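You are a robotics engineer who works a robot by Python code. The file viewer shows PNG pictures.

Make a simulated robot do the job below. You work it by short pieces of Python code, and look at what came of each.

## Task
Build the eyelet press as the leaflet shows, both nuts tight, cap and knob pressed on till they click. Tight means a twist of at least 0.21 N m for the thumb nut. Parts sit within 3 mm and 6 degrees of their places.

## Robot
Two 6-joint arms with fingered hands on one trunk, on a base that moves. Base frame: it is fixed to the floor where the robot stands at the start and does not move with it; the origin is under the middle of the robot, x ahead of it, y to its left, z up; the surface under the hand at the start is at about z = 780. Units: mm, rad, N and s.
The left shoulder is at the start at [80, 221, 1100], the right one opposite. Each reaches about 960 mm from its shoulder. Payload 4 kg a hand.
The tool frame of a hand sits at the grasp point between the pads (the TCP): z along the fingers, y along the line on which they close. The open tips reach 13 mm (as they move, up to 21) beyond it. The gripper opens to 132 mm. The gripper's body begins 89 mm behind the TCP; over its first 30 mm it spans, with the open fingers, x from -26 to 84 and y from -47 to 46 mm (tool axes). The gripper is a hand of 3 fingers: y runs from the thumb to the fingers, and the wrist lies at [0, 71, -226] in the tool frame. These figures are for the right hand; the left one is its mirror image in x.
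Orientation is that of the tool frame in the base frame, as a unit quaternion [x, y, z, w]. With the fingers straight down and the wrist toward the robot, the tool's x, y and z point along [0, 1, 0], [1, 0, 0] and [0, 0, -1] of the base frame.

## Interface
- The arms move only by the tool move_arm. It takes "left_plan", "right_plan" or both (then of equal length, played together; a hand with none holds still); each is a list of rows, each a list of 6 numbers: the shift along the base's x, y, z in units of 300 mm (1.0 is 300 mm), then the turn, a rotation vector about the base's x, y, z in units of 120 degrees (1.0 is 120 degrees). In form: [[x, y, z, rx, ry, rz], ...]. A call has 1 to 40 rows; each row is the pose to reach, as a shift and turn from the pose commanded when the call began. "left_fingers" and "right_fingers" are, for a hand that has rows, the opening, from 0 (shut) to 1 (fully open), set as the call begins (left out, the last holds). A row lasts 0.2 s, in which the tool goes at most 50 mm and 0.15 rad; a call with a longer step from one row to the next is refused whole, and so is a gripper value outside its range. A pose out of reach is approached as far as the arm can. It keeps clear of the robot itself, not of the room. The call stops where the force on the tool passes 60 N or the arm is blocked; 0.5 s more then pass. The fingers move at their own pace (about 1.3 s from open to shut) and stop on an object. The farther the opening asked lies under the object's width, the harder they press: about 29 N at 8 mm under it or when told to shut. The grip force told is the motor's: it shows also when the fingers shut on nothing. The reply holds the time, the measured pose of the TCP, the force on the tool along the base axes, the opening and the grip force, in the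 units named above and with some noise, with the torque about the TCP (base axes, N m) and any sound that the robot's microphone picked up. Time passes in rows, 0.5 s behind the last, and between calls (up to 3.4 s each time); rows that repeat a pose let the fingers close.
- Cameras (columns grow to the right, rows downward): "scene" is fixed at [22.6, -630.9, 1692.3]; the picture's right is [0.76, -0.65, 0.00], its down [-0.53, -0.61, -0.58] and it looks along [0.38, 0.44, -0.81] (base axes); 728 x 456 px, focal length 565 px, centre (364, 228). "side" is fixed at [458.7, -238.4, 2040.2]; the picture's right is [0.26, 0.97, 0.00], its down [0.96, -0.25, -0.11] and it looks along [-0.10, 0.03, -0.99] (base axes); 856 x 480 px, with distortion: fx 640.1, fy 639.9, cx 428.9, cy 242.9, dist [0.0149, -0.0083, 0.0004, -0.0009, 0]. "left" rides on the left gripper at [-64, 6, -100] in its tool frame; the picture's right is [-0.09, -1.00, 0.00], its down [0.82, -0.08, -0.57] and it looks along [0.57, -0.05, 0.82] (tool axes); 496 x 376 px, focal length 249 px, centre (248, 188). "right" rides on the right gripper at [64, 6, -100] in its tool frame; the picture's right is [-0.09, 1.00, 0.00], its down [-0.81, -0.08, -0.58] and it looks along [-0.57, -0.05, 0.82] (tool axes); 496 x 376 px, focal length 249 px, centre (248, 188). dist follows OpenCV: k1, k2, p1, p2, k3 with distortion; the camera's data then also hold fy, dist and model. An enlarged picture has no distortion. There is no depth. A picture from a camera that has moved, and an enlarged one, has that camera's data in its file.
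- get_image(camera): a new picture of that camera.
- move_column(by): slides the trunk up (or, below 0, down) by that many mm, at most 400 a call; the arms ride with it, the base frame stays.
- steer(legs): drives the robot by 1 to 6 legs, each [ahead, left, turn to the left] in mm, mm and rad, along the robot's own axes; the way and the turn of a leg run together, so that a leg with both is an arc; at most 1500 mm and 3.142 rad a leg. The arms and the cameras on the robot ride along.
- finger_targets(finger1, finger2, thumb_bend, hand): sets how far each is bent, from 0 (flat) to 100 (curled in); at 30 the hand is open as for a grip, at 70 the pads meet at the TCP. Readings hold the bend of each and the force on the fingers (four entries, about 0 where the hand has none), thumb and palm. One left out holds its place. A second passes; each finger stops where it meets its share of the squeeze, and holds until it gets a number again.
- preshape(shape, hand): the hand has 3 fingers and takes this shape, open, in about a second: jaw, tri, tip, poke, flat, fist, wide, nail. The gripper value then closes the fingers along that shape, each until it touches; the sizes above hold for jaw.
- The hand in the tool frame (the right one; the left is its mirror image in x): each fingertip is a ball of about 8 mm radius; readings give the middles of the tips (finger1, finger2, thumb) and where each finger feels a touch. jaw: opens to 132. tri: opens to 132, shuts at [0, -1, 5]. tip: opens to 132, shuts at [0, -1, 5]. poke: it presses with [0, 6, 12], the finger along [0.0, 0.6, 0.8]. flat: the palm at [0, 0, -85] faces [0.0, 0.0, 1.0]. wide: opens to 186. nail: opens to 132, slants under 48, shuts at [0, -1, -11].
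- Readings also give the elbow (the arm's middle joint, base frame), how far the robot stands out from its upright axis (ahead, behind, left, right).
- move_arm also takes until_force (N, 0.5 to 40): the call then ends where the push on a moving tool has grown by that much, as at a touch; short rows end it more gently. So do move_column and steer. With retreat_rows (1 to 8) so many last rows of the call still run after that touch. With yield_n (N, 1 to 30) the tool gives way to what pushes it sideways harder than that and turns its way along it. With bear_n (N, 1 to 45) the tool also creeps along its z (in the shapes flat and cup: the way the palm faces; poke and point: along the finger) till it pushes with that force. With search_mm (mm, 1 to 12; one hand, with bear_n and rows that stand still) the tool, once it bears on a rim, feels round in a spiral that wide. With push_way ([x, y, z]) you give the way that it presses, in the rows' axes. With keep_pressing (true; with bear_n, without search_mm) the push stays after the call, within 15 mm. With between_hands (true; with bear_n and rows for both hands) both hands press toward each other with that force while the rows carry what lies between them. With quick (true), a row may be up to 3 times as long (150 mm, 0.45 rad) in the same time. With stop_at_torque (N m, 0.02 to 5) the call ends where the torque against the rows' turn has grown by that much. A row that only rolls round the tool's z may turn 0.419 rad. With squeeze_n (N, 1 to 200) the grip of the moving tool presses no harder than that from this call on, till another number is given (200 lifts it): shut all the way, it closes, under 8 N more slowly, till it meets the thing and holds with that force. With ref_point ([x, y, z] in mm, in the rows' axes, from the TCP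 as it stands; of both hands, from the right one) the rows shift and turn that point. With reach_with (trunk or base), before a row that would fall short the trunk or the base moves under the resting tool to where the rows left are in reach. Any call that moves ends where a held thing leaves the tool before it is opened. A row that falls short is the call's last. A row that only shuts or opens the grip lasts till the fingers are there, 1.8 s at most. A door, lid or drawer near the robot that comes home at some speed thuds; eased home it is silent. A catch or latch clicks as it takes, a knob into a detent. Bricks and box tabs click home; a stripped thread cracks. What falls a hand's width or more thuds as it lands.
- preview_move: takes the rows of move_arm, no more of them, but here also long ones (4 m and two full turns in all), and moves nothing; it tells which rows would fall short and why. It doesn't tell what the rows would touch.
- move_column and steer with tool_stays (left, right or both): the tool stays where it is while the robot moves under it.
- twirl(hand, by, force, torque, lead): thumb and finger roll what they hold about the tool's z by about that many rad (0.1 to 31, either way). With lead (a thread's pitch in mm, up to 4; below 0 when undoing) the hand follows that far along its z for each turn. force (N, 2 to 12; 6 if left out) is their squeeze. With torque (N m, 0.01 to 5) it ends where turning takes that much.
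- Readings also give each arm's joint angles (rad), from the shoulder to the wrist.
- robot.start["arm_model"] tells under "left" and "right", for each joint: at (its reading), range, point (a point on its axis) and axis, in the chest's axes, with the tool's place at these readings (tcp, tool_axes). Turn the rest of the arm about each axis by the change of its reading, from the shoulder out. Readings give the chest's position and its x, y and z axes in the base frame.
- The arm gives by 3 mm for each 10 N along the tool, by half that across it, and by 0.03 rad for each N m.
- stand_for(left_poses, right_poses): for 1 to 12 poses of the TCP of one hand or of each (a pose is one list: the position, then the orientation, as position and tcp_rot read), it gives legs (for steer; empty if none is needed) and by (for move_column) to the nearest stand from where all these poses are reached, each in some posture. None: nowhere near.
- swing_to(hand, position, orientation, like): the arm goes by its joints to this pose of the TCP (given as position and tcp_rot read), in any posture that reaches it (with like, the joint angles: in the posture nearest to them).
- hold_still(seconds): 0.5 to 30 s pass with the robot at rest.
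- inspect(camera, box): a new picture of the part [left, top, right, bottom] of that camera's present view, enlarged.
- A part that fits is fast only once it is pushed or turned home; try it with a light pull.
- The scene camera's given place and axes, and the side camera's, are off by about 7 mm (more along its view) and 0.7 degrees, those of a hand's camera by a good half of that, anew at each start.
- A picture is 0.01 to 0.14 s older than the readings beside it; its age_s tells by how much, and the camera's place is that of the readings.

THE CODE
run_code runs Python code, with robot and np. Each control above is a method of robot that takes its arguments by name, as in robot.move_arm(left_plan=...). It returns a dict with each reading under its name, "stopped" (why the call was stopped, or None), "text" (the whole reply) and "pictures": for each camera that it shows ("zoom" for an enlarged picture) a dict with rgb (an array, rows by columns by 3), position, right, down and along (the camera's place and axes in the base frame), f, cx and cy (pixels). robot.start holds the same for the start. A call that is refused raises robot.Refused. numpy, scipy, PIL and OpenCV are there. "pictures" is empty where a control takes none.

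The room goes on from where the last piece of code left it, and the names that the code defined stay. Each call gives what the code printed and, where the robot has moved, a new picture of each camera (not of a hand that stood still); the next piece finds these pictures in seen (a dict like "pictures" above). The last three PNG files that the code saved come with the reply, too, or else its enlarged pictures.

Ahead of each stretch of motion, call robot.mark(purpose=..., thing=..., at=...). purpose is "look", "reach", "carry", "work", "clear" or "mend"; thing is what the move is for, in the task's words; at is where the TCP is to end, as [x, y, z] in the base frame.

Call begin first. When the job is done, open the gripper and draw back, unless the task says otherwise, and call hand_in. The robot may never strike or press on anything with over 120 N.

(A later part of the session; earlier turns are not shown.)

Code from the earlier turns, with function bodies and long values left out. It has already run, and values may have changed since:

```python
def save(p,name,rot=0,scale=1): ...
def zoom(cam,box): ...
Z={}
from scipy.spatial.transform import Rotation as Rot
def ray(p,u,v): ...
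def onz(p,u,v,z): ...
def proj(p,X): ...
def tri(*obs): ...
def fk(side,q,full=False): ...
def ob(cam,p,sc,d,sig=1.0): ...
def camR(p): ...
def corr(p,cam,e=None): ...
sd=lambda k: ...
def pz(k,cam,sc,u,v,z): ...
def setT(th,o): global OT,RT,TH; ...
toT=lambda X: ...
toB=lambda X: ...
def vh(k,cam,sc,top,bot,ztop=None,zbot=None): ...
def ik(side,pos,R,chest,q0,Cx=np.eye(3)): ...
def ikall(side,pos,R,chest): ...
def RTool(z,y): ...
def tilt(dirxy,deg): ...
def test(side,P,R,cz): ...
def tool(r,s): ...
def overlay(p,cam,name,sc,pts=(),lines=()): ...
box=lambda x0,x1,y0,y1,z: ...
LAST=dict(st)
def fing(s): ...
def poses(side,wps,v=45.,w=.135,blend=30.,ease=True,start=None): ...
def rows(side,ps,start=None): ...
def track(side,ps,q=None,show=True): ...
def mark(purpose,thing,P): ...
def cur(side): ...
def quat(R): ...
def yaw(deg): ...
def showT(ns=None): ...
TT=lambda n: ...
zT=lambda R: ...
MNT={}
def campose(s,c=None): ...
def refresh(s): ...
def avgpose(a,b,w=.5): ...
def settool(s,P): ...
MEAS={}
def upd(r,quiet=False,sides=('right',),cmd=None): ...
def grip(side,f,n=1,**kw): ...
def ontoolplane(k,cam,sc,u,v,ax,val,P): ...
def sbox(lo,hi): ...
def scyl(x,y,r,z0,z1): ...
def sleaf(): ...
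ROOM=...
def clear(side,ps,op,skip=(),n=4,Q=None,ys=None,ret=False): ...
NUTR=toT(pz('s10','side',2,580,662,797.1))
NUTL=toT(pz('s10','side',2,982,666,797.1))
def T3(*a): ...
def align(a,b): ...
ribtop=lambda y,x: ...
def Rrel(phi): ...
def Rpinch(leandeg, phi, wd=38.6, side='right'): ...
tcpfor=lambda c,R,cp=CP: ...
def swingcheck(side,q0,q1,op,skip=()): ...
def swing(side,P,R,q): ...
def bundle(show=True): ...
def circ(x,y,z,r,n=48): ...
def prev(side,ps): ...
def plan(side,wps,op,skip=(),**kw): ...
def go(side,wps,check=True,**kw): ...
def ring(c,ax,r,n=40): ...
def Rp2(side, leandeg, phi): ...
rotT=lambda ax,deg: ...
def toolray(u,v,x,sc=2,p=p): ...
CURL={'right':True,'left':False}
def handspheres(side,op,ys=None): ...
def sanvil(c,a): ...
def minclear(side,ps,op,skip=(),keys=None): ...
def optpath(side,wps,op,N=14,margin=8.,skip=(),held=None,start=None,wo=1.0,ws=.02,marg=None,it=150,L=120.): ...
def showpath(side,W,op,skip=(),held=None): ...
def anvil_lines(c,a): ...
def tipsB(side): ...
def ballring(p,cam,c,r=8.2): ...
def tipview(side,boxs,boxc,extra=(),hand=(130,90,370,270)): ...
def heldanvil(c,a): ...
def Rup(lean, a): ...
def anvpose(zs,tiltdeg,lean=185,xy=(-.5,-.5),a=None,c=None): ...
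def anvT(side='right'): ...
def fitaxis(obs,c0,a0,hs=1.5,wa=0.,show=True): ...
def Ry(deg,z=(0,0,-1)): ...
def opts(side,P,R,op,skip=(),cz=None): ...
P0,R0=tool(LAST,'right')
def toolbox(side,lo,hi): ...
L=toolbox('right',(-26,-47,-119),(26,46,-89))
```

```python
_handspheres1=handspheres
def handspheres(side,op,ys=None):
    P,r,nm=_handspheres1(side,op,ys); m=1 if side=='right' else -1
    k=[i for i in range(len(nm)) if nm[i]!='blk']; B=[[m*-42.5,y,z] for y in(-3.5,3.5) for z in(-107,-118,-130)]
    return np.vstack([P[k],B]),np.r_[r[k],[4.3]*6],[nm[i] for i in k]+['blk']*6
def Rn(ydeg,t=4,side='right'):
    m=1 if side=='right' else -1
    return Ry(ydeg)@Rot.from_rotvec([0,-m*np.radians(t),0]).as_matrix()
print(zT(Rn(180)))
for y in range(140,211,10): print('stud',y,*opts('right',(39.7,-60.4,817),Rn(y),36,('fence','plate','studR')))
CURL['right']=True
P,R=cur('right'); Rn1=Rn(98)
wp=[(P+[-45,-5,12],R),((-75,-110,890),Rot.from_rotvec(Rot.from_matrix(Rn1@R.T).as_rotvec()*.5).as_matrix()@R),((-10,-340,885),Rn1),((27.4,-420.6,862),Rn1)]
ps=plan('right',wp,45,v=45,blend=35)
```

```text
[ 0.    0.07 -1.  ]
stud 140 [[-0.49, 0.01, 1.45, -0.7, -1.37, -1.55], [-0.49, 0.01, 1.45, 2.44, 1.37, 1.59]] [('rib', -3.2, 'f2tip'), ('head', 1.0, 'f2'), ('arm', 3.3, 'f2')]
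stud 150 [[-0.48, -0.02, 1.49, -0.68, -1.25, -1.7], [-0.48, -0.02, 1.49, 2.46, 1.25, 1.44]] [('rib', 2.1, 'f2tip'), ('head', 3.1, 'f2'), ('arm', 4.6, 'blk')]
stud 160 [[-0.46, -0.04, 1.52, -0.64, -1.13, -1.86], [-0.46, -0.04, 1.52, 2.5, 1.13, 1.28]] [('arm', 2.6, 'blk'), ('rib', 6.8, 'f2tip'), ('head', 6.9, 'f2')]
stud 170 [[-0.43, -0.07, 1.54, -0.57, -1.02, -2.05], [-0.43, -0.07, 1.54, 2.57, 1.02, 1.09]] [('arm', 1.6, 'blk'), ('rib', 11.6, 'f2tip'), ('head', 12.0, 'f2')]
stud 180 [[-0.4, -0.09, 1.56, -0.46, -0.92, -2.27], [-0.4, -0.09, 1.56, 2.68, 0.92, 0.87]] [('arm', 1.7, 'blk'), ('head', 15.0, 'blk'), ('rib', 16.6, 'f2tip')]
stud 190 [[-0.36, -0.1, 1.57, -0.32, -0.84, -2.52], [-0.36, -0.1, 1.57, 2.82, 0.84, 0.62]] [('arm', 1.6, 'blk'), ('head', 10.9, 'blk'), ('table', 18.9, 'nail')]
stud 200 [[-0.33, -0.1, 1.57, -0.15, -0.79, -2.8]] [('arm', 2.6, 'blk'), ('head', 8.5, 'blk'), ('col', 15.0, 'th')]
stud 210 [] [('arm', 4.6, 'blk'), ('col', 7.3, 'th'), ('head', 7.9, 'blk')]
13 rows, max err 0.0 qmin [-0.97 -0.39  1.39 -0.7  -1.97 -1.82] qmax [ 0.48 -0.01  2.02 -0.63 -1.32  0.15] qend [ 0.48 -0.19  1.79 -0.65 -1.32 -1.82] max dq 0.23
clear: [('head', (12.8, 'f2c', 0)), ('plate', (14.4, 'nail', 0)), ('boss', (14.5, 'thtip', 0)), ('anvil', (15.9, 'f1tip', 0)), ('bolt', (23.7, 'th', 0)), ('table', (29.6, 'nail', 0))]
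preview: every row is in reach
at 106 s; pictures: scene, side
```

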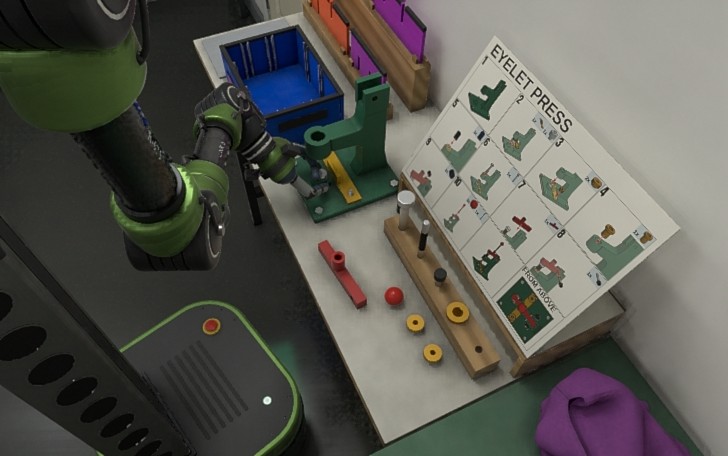

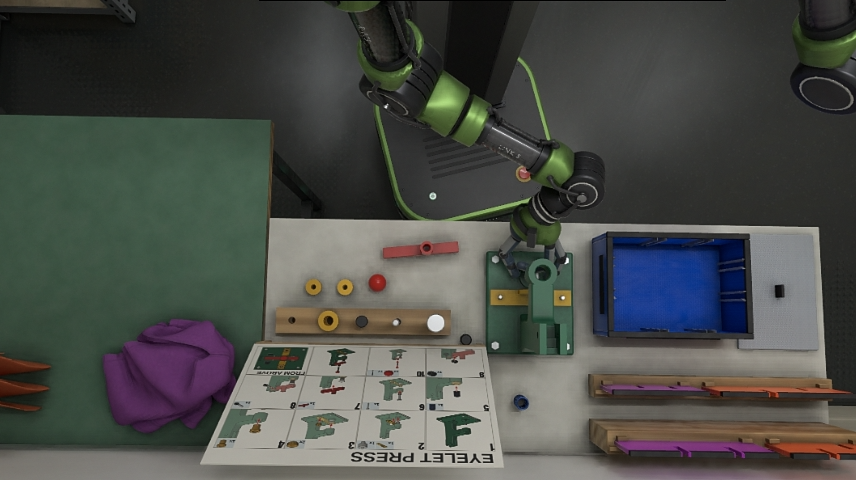

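```python
mark('reach','thumb nut',(27.4,-420.6,797.5))
r=go('right',wp,v=45,blend=35)
r=upd(robot.preshape(shape='tip',hand='right')); fing('right'); CURL['right']=False
Z['n1s']=zoom('side',(285,255,375,315)); save(Z['n1s'],'/tmp/o1.png',scale=1.2)
```

```text
t 109.6 stopped: None
right T [  25.66 -421.94  864.43] z [0.065, 0.012, -0.998] y [-0.146, 0.989, 0.002] F [-0.33 -0.3  -1.  ] M [-0.02  0.    0.03] open 46.5 grip 0.0 q [ 0.48 -0.2   1.82 -0.64 -1.32 -1.84]
  > right joints allow a turn about the tool's z of: [1.047, -0.873]
t 110.5 stopped: None
right T [  25.95 -421.83  864.35] z [0.067, 0.012, -0.998] y [-0.146, 0.989, 0.002] F [-0.62 -0.38 -0.7 ] M [-0.01  0.02  0.  ] open 131.7 grip 0.0 q [ 0.48 -0.2   1.81 -0.64 -1.32 -1.84]
right bend [30.0, 32.0, 30.0] ff [0.0, 0.1, 0.0, 0.1, 0.0, 0.0] tips [[12.0, 73.2, 5.7], [-12.6, 70.0, 7.8], [0.1, -73.4, 4.7]]
at 110 s; pictures: scene, right, side, o1.png
```

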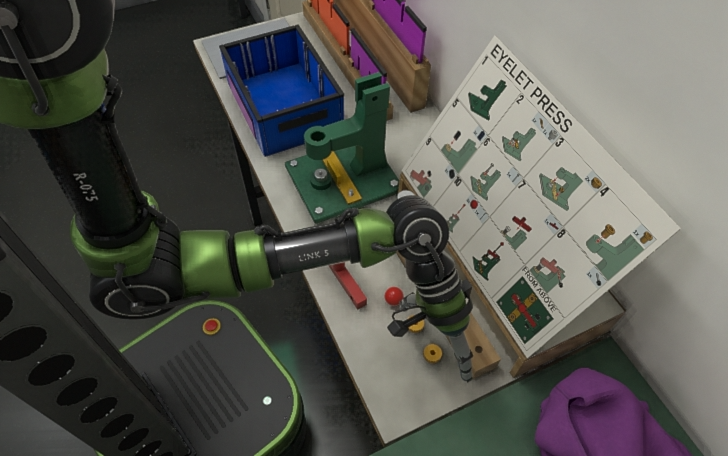

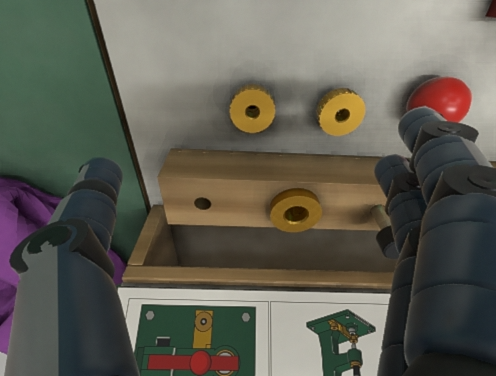

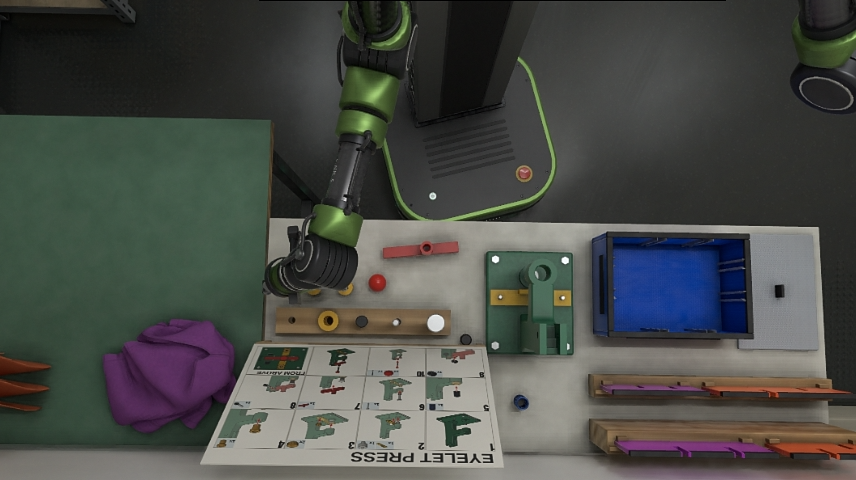

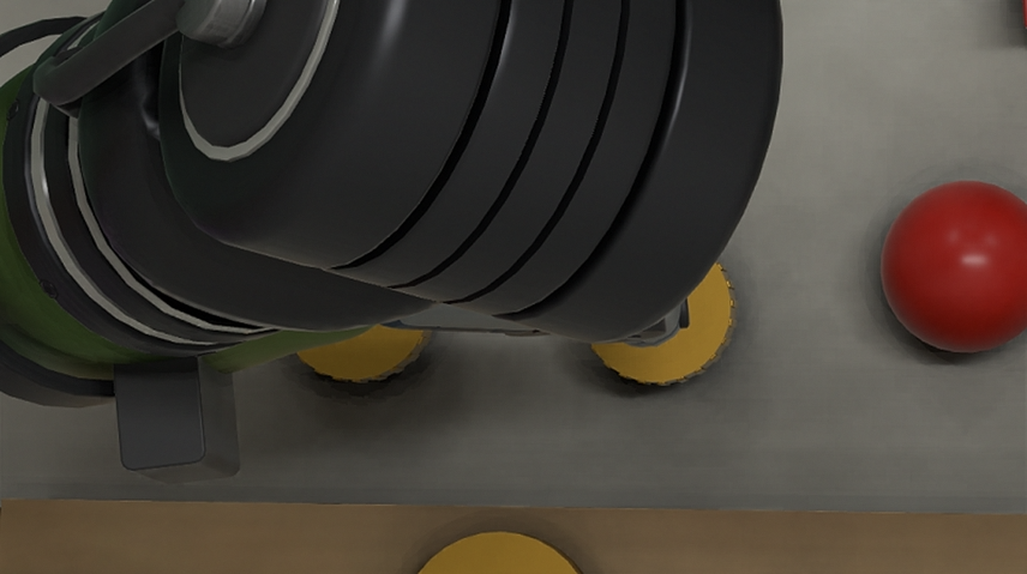

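```python
Z['n1h']=zoom('right',(200,60,380,170)); overlay(Z['n1h'],'right','/tmp/o1.png',2,lines=[circ(*NUTR,15),circ(*NUTL,15),circ(*NUTR,4)])
settool('right',MEAS['right'])
cN=np.array([0,1.3,0.]); Pn=tcpfor([NUTR[0],NUTR[1],794.0],Rn1,np.array([0,1.3,5.])); print(Pn)
r=go('right',[(Pn+[0,0,30],Rn1),(Pn+[0,0,9],Rn1)],fingers=40/132,v=11,blend=5); fing('right')
tipview('right',None,(405,325,460,370),[circ(*NUTR,15)],hand=(170,90,340,230))
```

```text
[  27.24 -421.96  798.99]
t 112.6 stopped: None
right T [  28.69 -421.45  808.81] z [0.071, 0.004, -0.997] y [-0.135, 0.991, -0.005] F [-0.04 -0.22  0.6 ] M [0.02 0.01 0.  ] open 39.0 grip 0.1 q [ 0.48 -0.17  1.62 -0.68 -1.2  -1.72]
  > right joints allow a turn about the tool's z of: [1.571, -0.873]
right bend [59.0, 58.0, 58.0] ff [0.0, 0.1, 0.0, 0.0, 0.1, 0.1] tips [[12.2, 27.7, 4.5], [-12.6, 27.9, 4.6], [0.3, -28.0, 3.7]]
at 113 s; pictures: scene, right, side, o1.png, vc.png, vh.png
```

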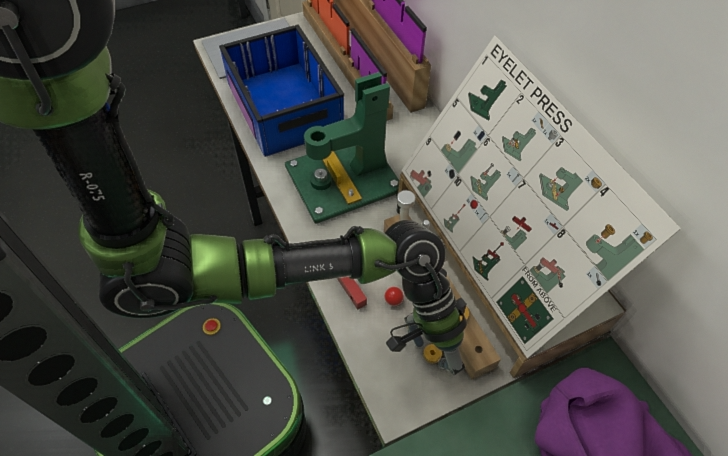

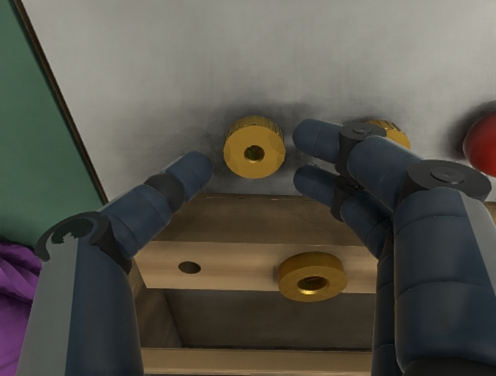

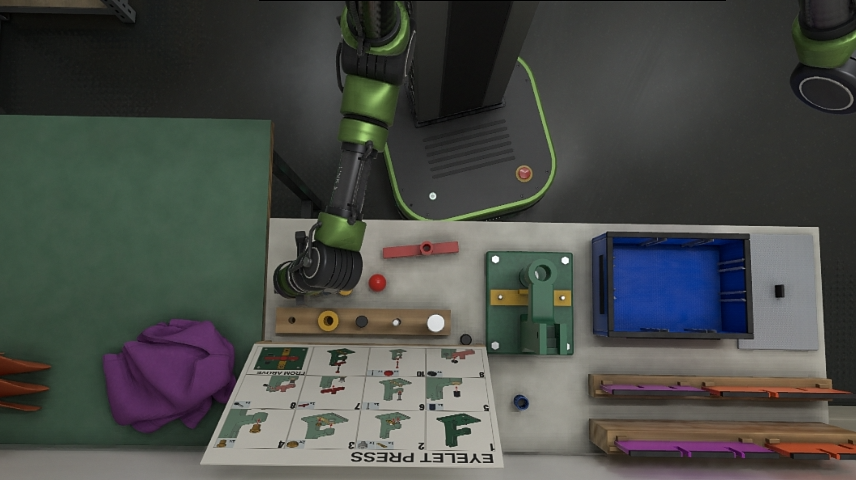

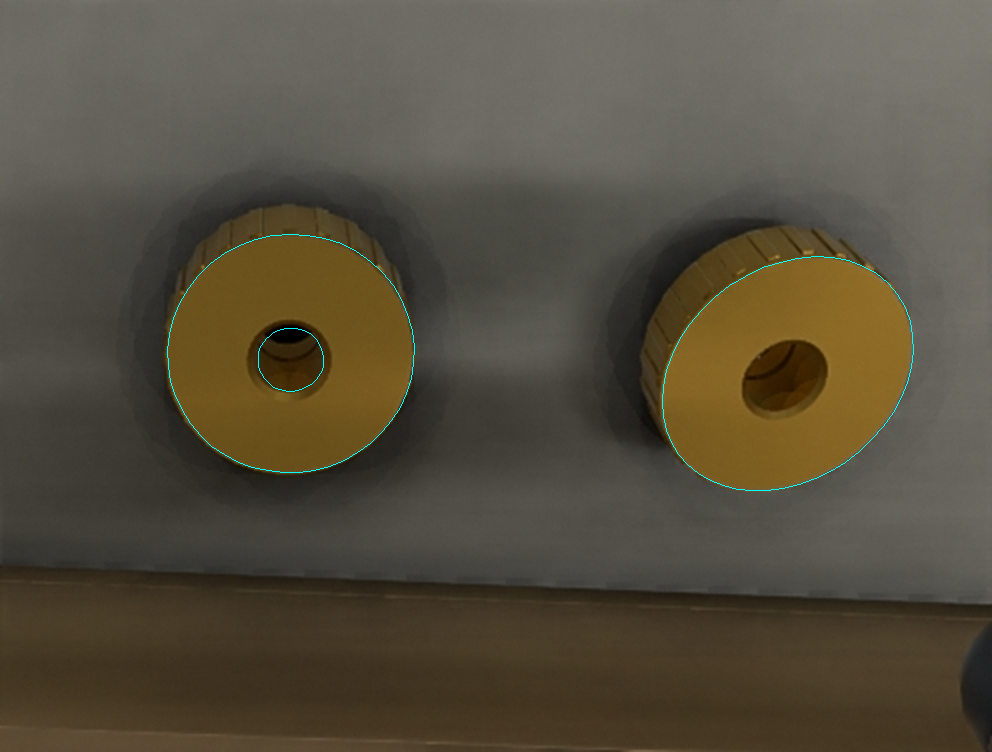

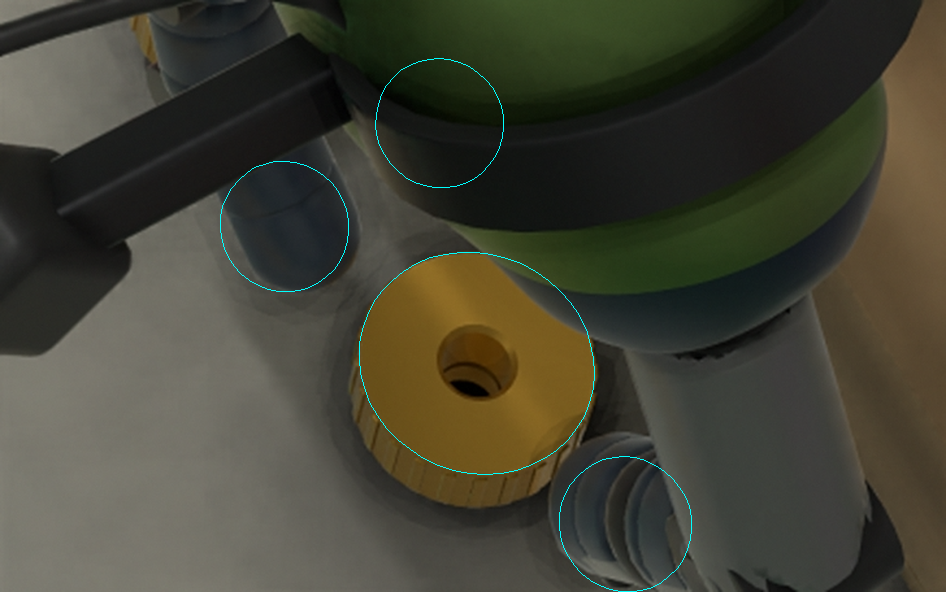

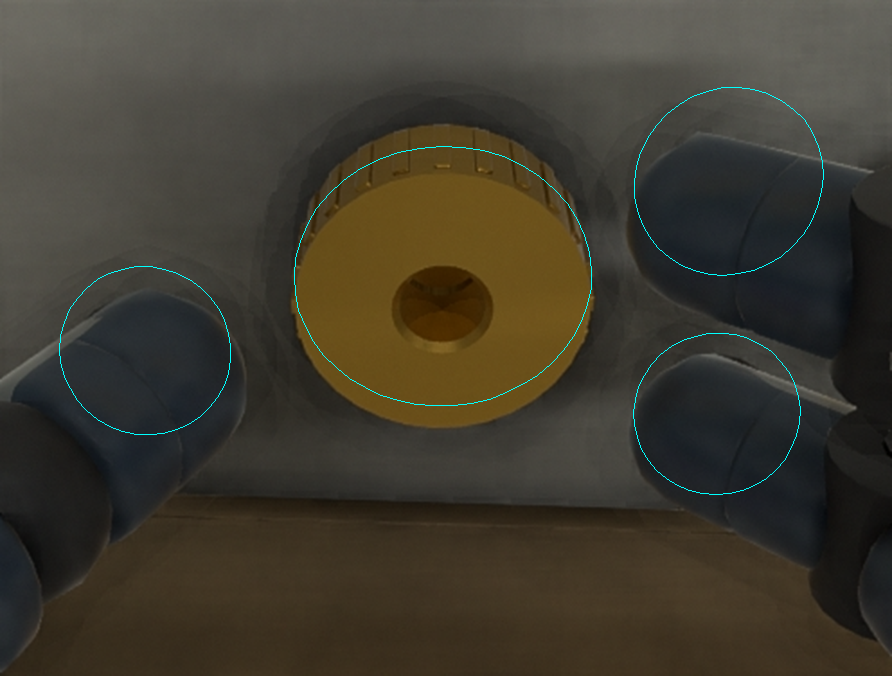

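```python
r=go('right',[(Pn+[0,0,-2.5],Rn1)],v=2.5,until_force=2.5,ease=False)
print(cur('right')[0])
```

```text
t 114.0 stopped: None
right T [  27.22 -422.1   796.06] z [0.069, 0.005, -0.998] y [-0.136, 0.991, -0.004] F [-0.88  0.17  0.  ] M [-0.01 -0.03 -0.02] open 40.3 grip 0.1 q [ 0.48 -0.17  1.58 -0.69 -1.17 -1.69]
  > right joints allow a turn about the tool's z of: [1.745, -0.873]
[  27.23 -422.01  796.34]
at 114 s; pictures: scene, right, side
```

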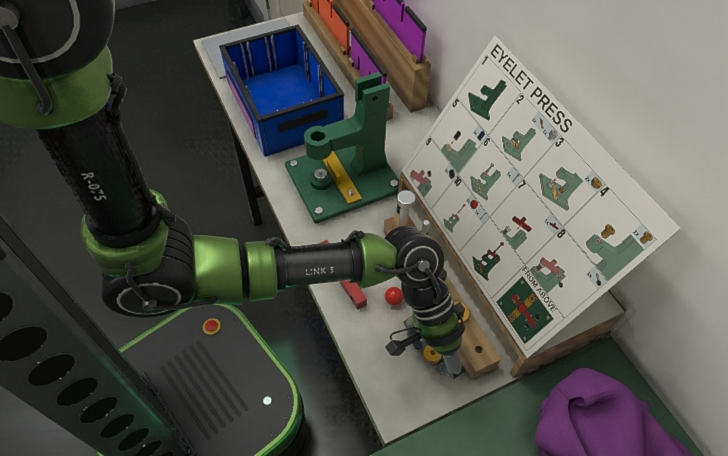

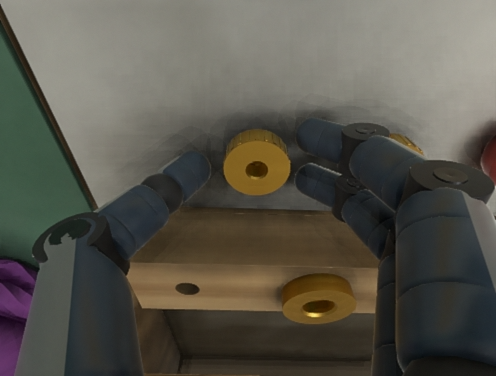

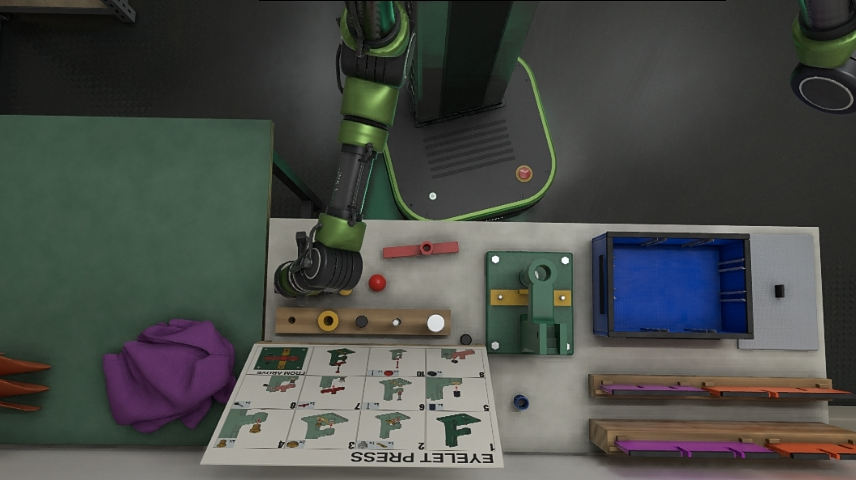

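```python
def fixcam(p,side):
    P0,R0=tool(LAST,side); Rc=R0@MNT[side][1]; q=dict(p)
    # keep the zoom's own offset from the full picture's axes
    full=robot.get_image(camera=side)['pictures'][side]; D=camR(full).T@camR(p); Rc=Rc@D
    q.update(position=P0+R0@MNT[side][0],right=Rc[:,0],down=Rc[:,1],along=Rc[:,2]); return q
def tipview(side,boxs,boxc,extra=(),hand=(130,90,370,270)):
    tb=tipsB(side)
    for cam,box,nm,sc in(('side',boxs,'s',1.2),('scene',boxc,'c',1.3),(side,hand,'h',1.8)):
        if box is None: continue
        p=zoom(cam,box); Z['v'+nm]=fixcam(p,side) if cam==side else p
        overlay(Z['v'+nm],cam,f'/tmp/v{nm}.png',sc,lines=[ballring(Z['v'+nm],cam,c) for c in tb]+list(extra))
r=go('right',[(cur('right')[0]+[0,0,1],Rn1)],fingers=0,hold=4,squeeze_n=13,ease=False); fing('right'); print(LAST.get('right_touch'))
tipview('right',None,(405,325,460,370),[circ(*NUTR,15)],hand=(170,90,340,230))
```

```text
t 115.6 stopped: None
right T [  27.14 -421.31  796.99] z [0.071, 0.005, -0.997] y [-0.136, 0.991, -0.005] F [ 0.22 -0.04 -0.4 ] M [-0.01 -0.    0.  ] open 22.7 grip 13.0 q [ 0.48 -0.17  1.58 -0.69 -1.17 -1.7 ]
  > right_mean force: [0.0, -0.06, -0.11]
  > right_touch: [[7.1, 13.0, 4.8], [-7.8, 13.0, 4.7], [-0.3, -12.7, 2.8]]
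  > right joints allow a turn about the tool's z of: [1.745, -0.873]
right bend [65.0, 64.0, 63.0] ff [4.7, 5.4, 0.1, 0.0, 10.1, 0.1] tips [[11.3, 17.1, 5.0], [-11.8, 18.5, 4.1], [0.1, -18.9, 2.5]]
[[7.1, 13.0, 4.8], [-7.8, 13.0, 4.7], [-0.3, -12.7, 2.8]]
at 116 s; pictures: scene, right, side, vc.png, vh.png
```

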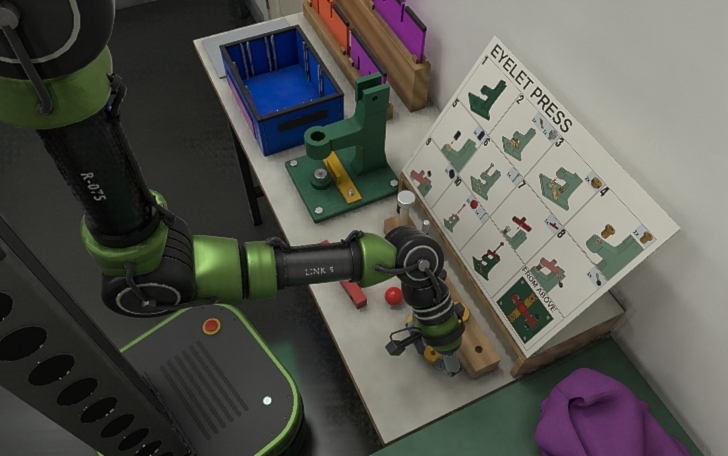

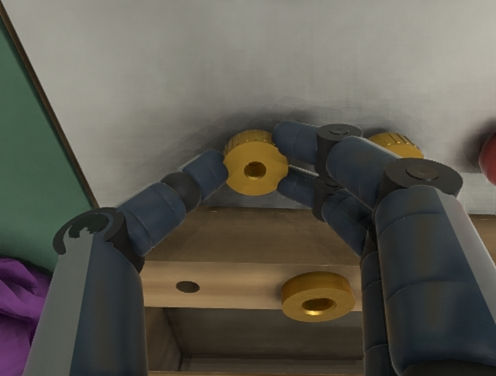

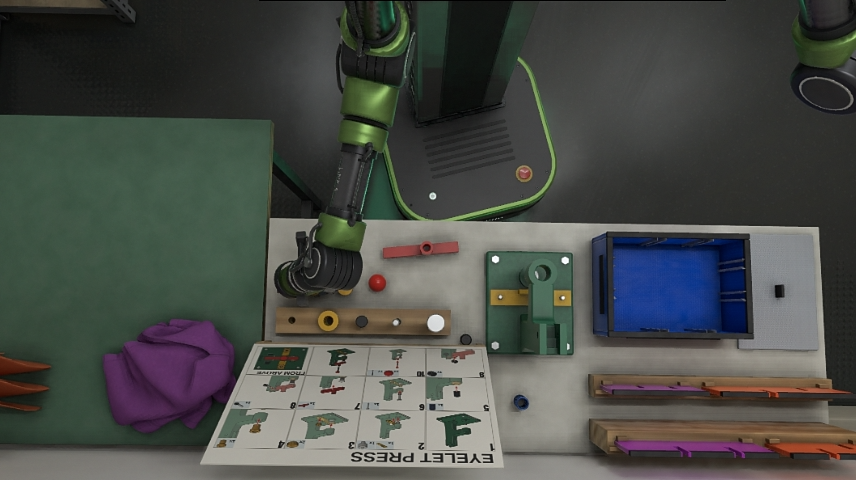

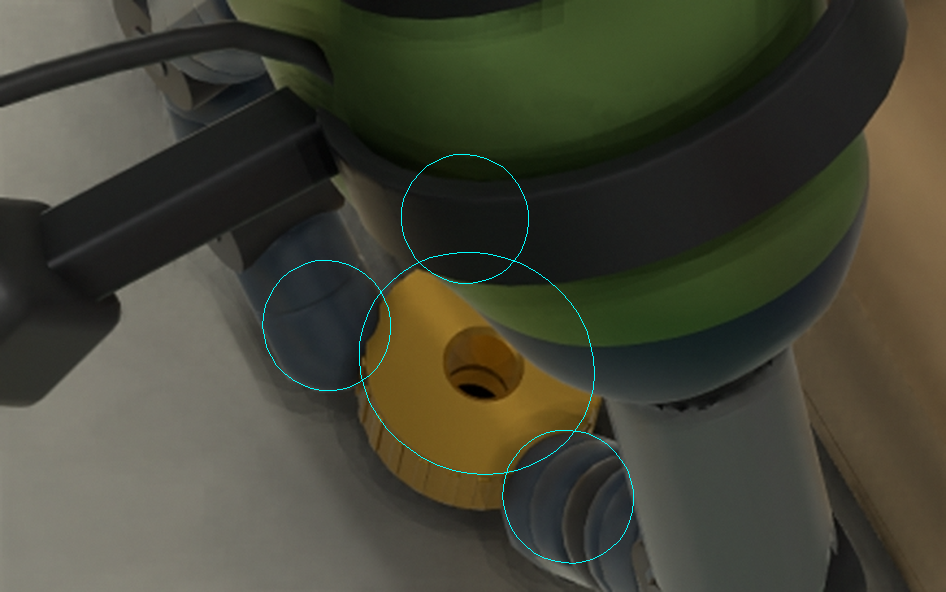

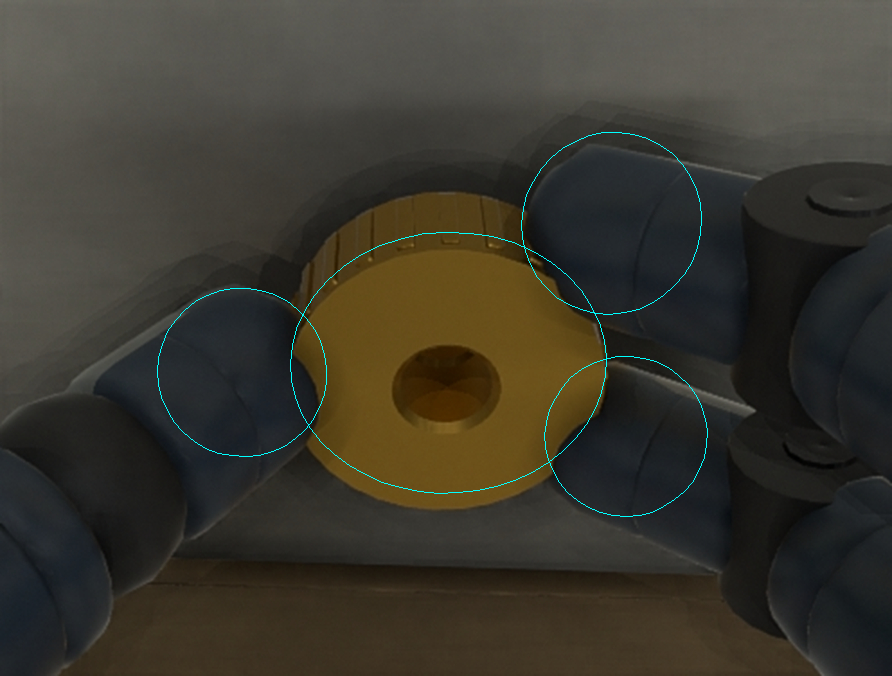

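```python
P,R=cur('right'); cN=np.array([-.5,1.1,0.]); aN=R.T@np.array([0,0,1.]); print(aN,P+RT.T@R@cN)
ROOM.pop('nutR')
def heldnut(c,a):
    e1=np.cross(a,[0,1,0]); e1/=np.linalg.norm(e1); e2=np.cross(a,e1); S=[c-a*5+10*(np.cos(t)*e1+np.sin(t)*e2) for t in np.linspace(0,2*np.pi,10,endpoint=False)]
    return np.array(S+[c-a*9]),np.array([5.3]*10+[7])
HN=heldnut(cN,aN)
SR=np.array([39.7,-60.4])
def nutpose(ztop,y,xy=None,side='right'):
    xy=SR if xy is None else xy; R=Rn(y,side=side); return tcpfor([xy[0],xy[1],ztop],R,cN),R
wp=[(P+[-3,0,35],R),((-5,-330,872),Rn(115)),((-10,-190,880),Rn(165)),((30,-95,862),Rn(190)),nutpose(848,190),nutpose(837,190)]
ps=plan('right',wp,23,v=38,w=.12,blend=14); showpath('right',[(toT(p),R_) for p,R_ in ps],23,held=HN)
```

```text
[-0.07 -0.   -1.  ] [  27.54 -420.6   797.25]
18 rows, max err 0.0 qmin [-0.36 -0.39  1.63 -0.68 -1.3  -2.63] qmax [ 0.48 -0.1   2.   -0.26 -0.89 -1.73] qend [-0.36 -0.1   1.63 -0.31 -0.89 -2.55] max dq 0.11
clear: [('arm', (13.5, 'blk', 17)), ('studR', (14.3, 'thtip', 17)), ('table', (15.3, 'nail', 0)), ('head', (18.3, 'blk', 17)), ('fence', (19.1, 'nail', 17)), ('ramhead', (19.2, 'th', 12))]
preview: every row is in reach
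[  25.8 -421.8  813.4] [ 0.07  0.01 -1.  ] [-0.14  0.99 -0.  ] [(15.3, 'table', 'nail'), (20.6, 'nutL', 'f2tip'), (22.5, 'rack', 'f2tip')]
[  19.5 -407.   838.6] [ 0.07  0.01 -1.  ] [-0.19  0.98 -0.  ] [(28.2, 'nutL', 'nail'), (32.5, 'rack', 'f2tip'), (36.3, 'bush', 'f2tip')]
[   9.4 -375.2  852.4] [ 0.07  0.02 -1.  ] [-0.29  0.96 -0.  ] [(40.1, 'nutL', 'held'), (47.7, 'rack', 'nail'), (50.8, 'knob', 'nail')]
[  -0.8 -343.3  866.2] [ 0.06  0.03 -1.  ] [-0.38  0.92 -0.  ] [(44.6, 'knob', 'nail'), (53.8, 'nutL', 'nail'), (61.3, 'rack', 'nail')]
[  -5.4 -318.8  872.6] [ 0.06  0.03 -1.  ] [-0.48  0.87 -0.  ] [(49.6, 'knob', 'nail'), (55.6, 'lever', 'nail'), (62.0, 'nutL', 'nail')]
[  -6.1 -300.4  873.7] [ 0.06  0.04 -1.  ] [-0.58  0.81  0.  ] [(49.8, 'knob', 'nail'), (52.9, 'lever', 'nail'), (61.7, 'pin', 'th')]
[  -6.7 -282.1  874.7] [ 0.05  0.05 -1.  ] [-0.67  0.74 -0.  ] [(48.5, 'knob', 'nail'), (53.7, 'lever', 'nail'), (58.1, 'levboss', 'f2tip')]
[  -7.4 -263.8  875.8] [ 0.05  0.05 -1.  ] [-0.75  0.66  0.  ] [(45.7, 'levboss', 'nail'), (51.5, 'knob', 'nail'), (54.7, 'lever', 'nail')]
[  -8.  -245.5  876.8] [ 0.04  0.06 -1.  ] [-0.82  0.57 -0.  ] [(36.3, 'levboss', 'nail'), (47.4, 'rod', 'th'), (55.8, 'lever', 'nail')]
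[  -8.7 -227.2  877.9] [ 0.03  0.06 -1.  ] [-0.88  0.47  0.  ] [(31.0, 'levboss', 'nail'), (42.7, 'rod', 'th'), (56.9, 'lever', 'nail')]
[  -9.3 -208.8  878.9] [ 0.03  0.06 -1.  ] [-0.93  0.37 -0.  ] [(28.6, 'levboss', 'nail'), (45.6, 'ramhead', 'th'), (46.5, 'rod', 'th')]
[  -9.  -190.   879.5] [ 0.02  0.07 -1.  ] [-0.97  0.26 -0.  ] [(28.7, 'levboss', 'nail'), (32.9, 'ramhead', 'th'), (41.3, 'ram', 'th')]
[   0.2 -165.8  875.4] [ 0.01  0.07 -1.  ] [-0.99  0.15  0.  ] [(19.2, 'ramhead', 'th'), (27.7, 'ram', 'th'), (33.6, 'levboss', 'nail')]
[  10.6 -141.   870.7] [ 0.    0.07 -1.  ] [-1.    0.04  0.  ] [(23.5, 'ramhead', 'th'), (32.0, 'ram', 'th'), (49.3, 'rack', 'nail')]
[  21.1 -116.1  866. ] [-0.01  0.07 -1.  ] [-1.   -0.08 -0.  ] [(43.7, 'ramhead', 'th'), (52.2, 'ram', 'th'), (53.4, 'rack', 'nail')]
[ 32.3 -87.6 858.9] [-0.01  0.07 -1.  ] [-0.99 -0.17  0.  ] [(32.5, 'studR', 'nail'), (39.4, 'ramhead', 'cam'), (42.2, 'fence', 'nail')]
[ 39.4 -65.4 847.7] [-0.01  0.07 -1.  ] [-0.98 -0.17  0.  ] [(15.2, 'studR', 'held'), (25.2, 'arm', 'blk'), (26.1, 'col', 'palm')]
[ 40.9 -60.7 837. ] [-0.01  0.07 -1.  ] [-0.98 -0.17  0.  ] [(4.4, 'studR', 'held'), (13.5, 'arm', 'blk'), (18.3, 'head', 'blk')]
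at 116 s; pictures: scene, side
```

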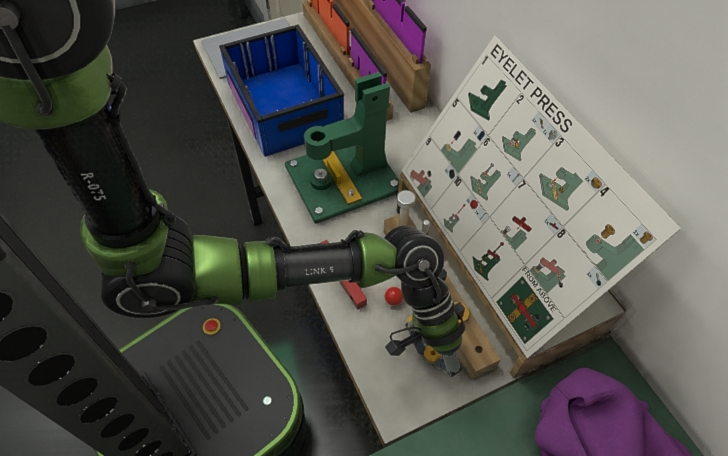

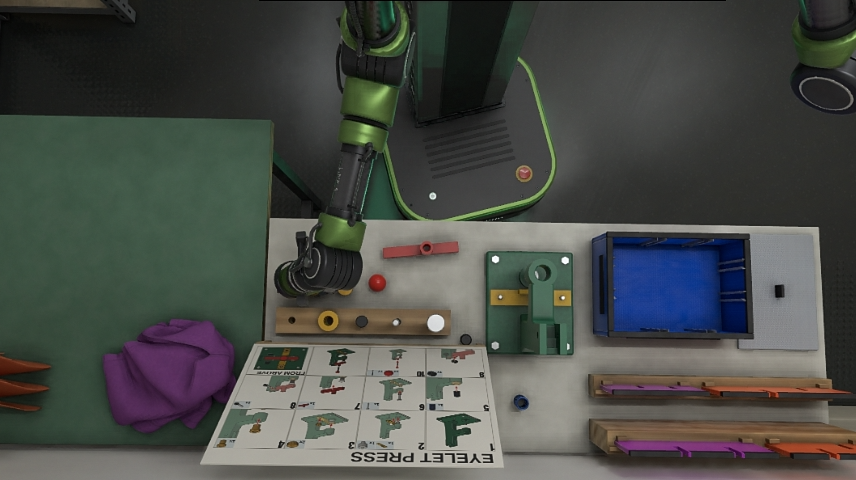

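```python
mark('carry','thumb nut',nutpose(826,190)[0])
wp[-2]=nutpose(852,190); wp[-1]=nutpose(838,190)
r=go('right',[(P+[0,0,6],R)]+wp,v=32,w=.11,blend=10); fing('right'); print(LAST.get('right_touch'))
def nutT(side='right'):
    P,R=cur(side); return P+RT.T@R@cN,RT.T@R@aN
def nut_lines(c,a): return [ring(c,a,15),ring(c,a,5),ring(c-a*10,a,15),ring(c-a*15.8,a,8)]
c,a=nutT(); print(c,a)
tipview('right',(470,272,540,322),(325,160,380,205),nut_lines(c,a)+[circ(*SR,816.7,3.2),circ(*SR,801.3,4)],hand=(190,100,320,220))
```

```text
t 120.2 stopped: None
right T [ 41.28 -61.3  837.81] z [-0.016, 0.07, -0.997] y [-0.985, -0.17, 0.004] F [-0.02 -0.32 -0.1 ] M [-0.03  0.03 -0.01] open 22.7 grip 12.9 q [-0.36 -0.11  1.65 -0.3  -0.9  -2.55]
  > right_touch: [[7.0, 12.6, 4.3], [-7.5, 13.2, 5.5], [-0.3, -13.7, 3.4]]
  > right joints allow a turn about the tool's z of: [1.92, -0.175]
right bend [65.0, 64.0, 63.0] ff [5.0, 6.1, 0.0, 0.0, 10.3, 0.1] tips [[11.3, 17.1, 5.0], [-11.9, 16.8, 5.2], [0.1, -18.9, 2.5]]
[[7.0, 12.6, 4.3], [-7.5, 13.2, 5.5], [-0.3, -13.7, 3.4]]
[ 39.84 -60.61 837.95] [0. 0. 1.]
at 120 s; pictures: scene, right, side, vs.png, vc.png, vh.png
```

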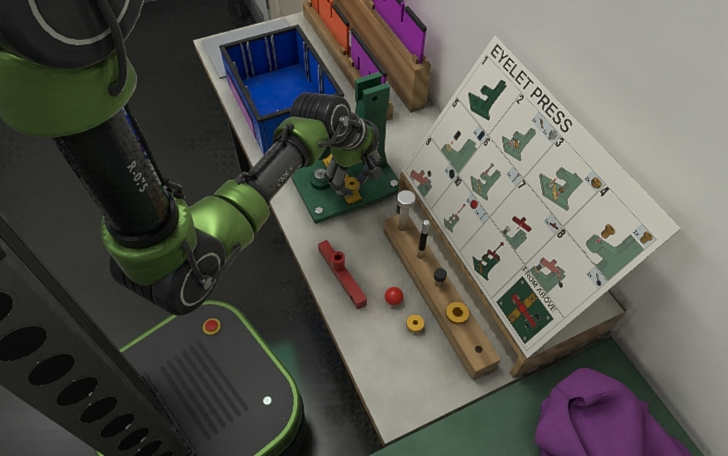

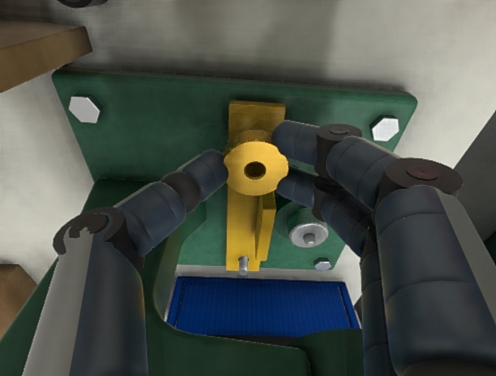

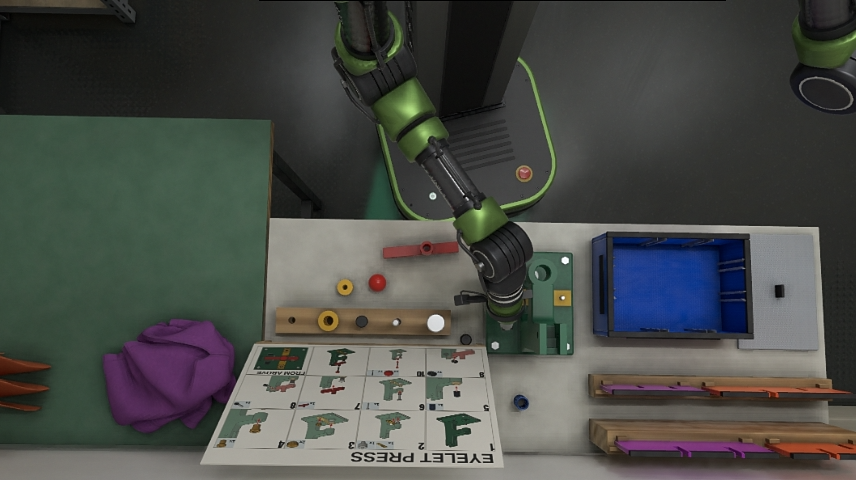

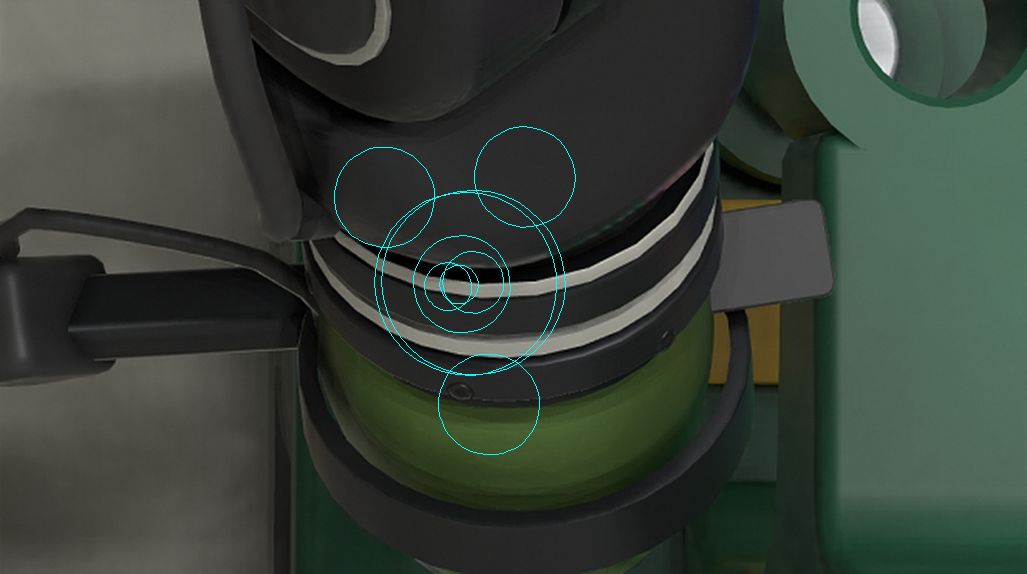

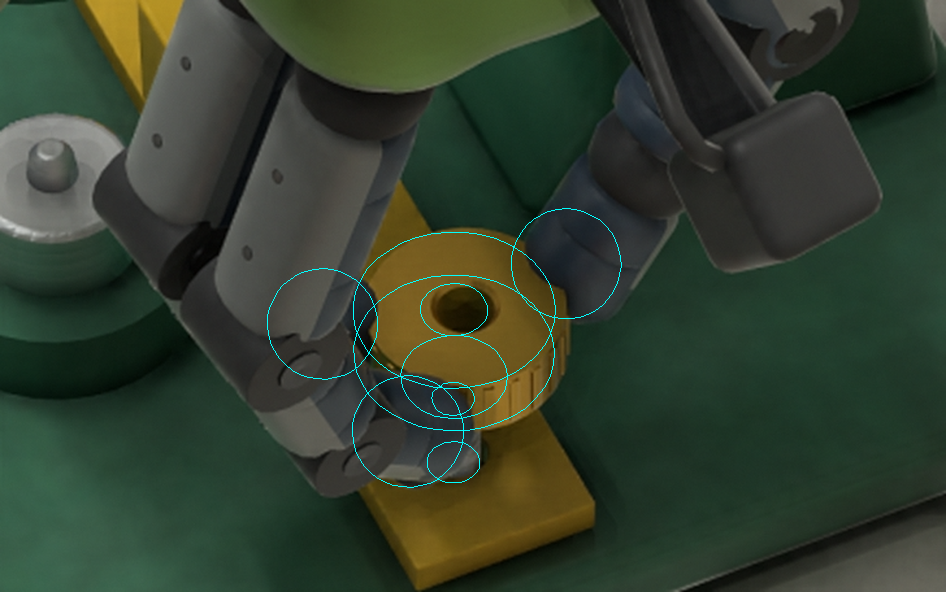

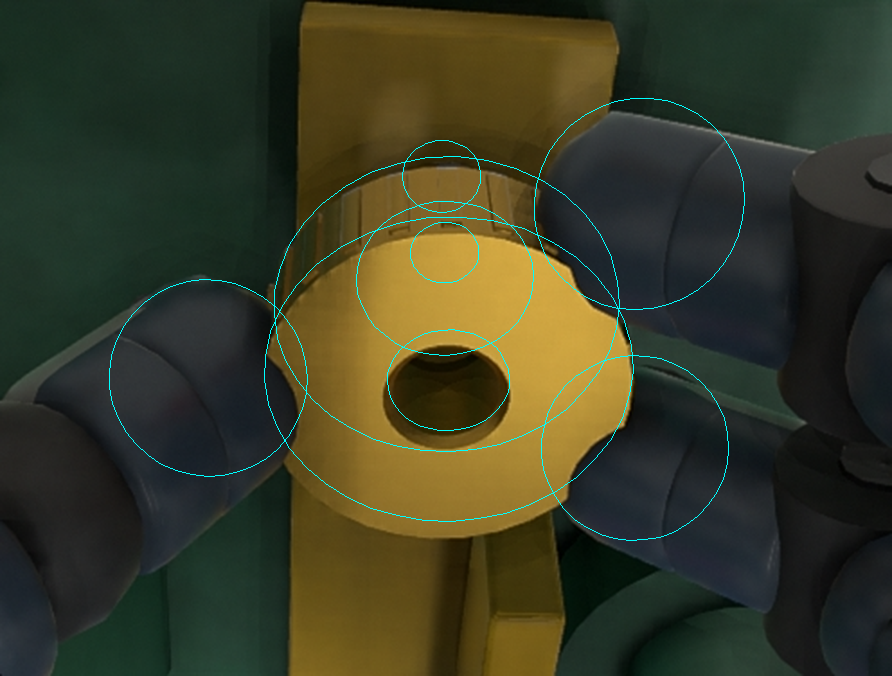

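```python
P,R=cur('right'); cN=cN+R.T@RT@np.array([1.45,-.1,0]); print(cN)
r=go('right',[nutpose(834.5,190),nutpose(818,190)],v=2.5,blend=1,until_force=2.5); fing('right')
c,a=nutT(); print(c,a)
tipview('right',None,(325,160,380,205),nut_lines(c,a)+[circ(*SR,816.7,3.2)],hand=(190,100,320,220))
```

```text
[-0.15 -0.31 -0.03]
t 122.4 stopped: stopped in row 9 (right hand): the force on the tool changed by as much as was asked; the commanded pose now lies on the row's line, as far along as the tool got
right T [ 40.01 -60.2  822.42] z [-0.016, 0.069, -0.998] y [-0.986, -0.169, 0.004] F [ 0.94 -0.78 -0.2 ] M [-0.01 -0.02  0.01] open 22.7 grip 13.3 q [-0.36 -0.1   1.6  -0.31 -0.86 -2.52]
  > right_touch: [[6.9, 13.3, 4.7], [-8.0, 12.8, 4.1], [0.6, -12.1, 3.6]]
  > right joints allow a turn about the tool's z of: [2.094, -0.175]
  > stopped in row 9 (right hand): the force on the tool changed by as much as was asked; the commanded pose now lies on the row's line, as far along as the tool got
right bend [65.0, 65.0, 63.0] ff [6.3, 6.9, 0.1, 0.0, 10.8, 0.0] tips [[11.3, 17.1, 5.0], [-11.9, 16.8, 5.2], [0.1, -18.9, 2.5]]
[ 40.29 -60.   822.45] [0.01 0.   1.  ]
at 122 s; pictures: scene, right, side, vc.png, vh.png
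```

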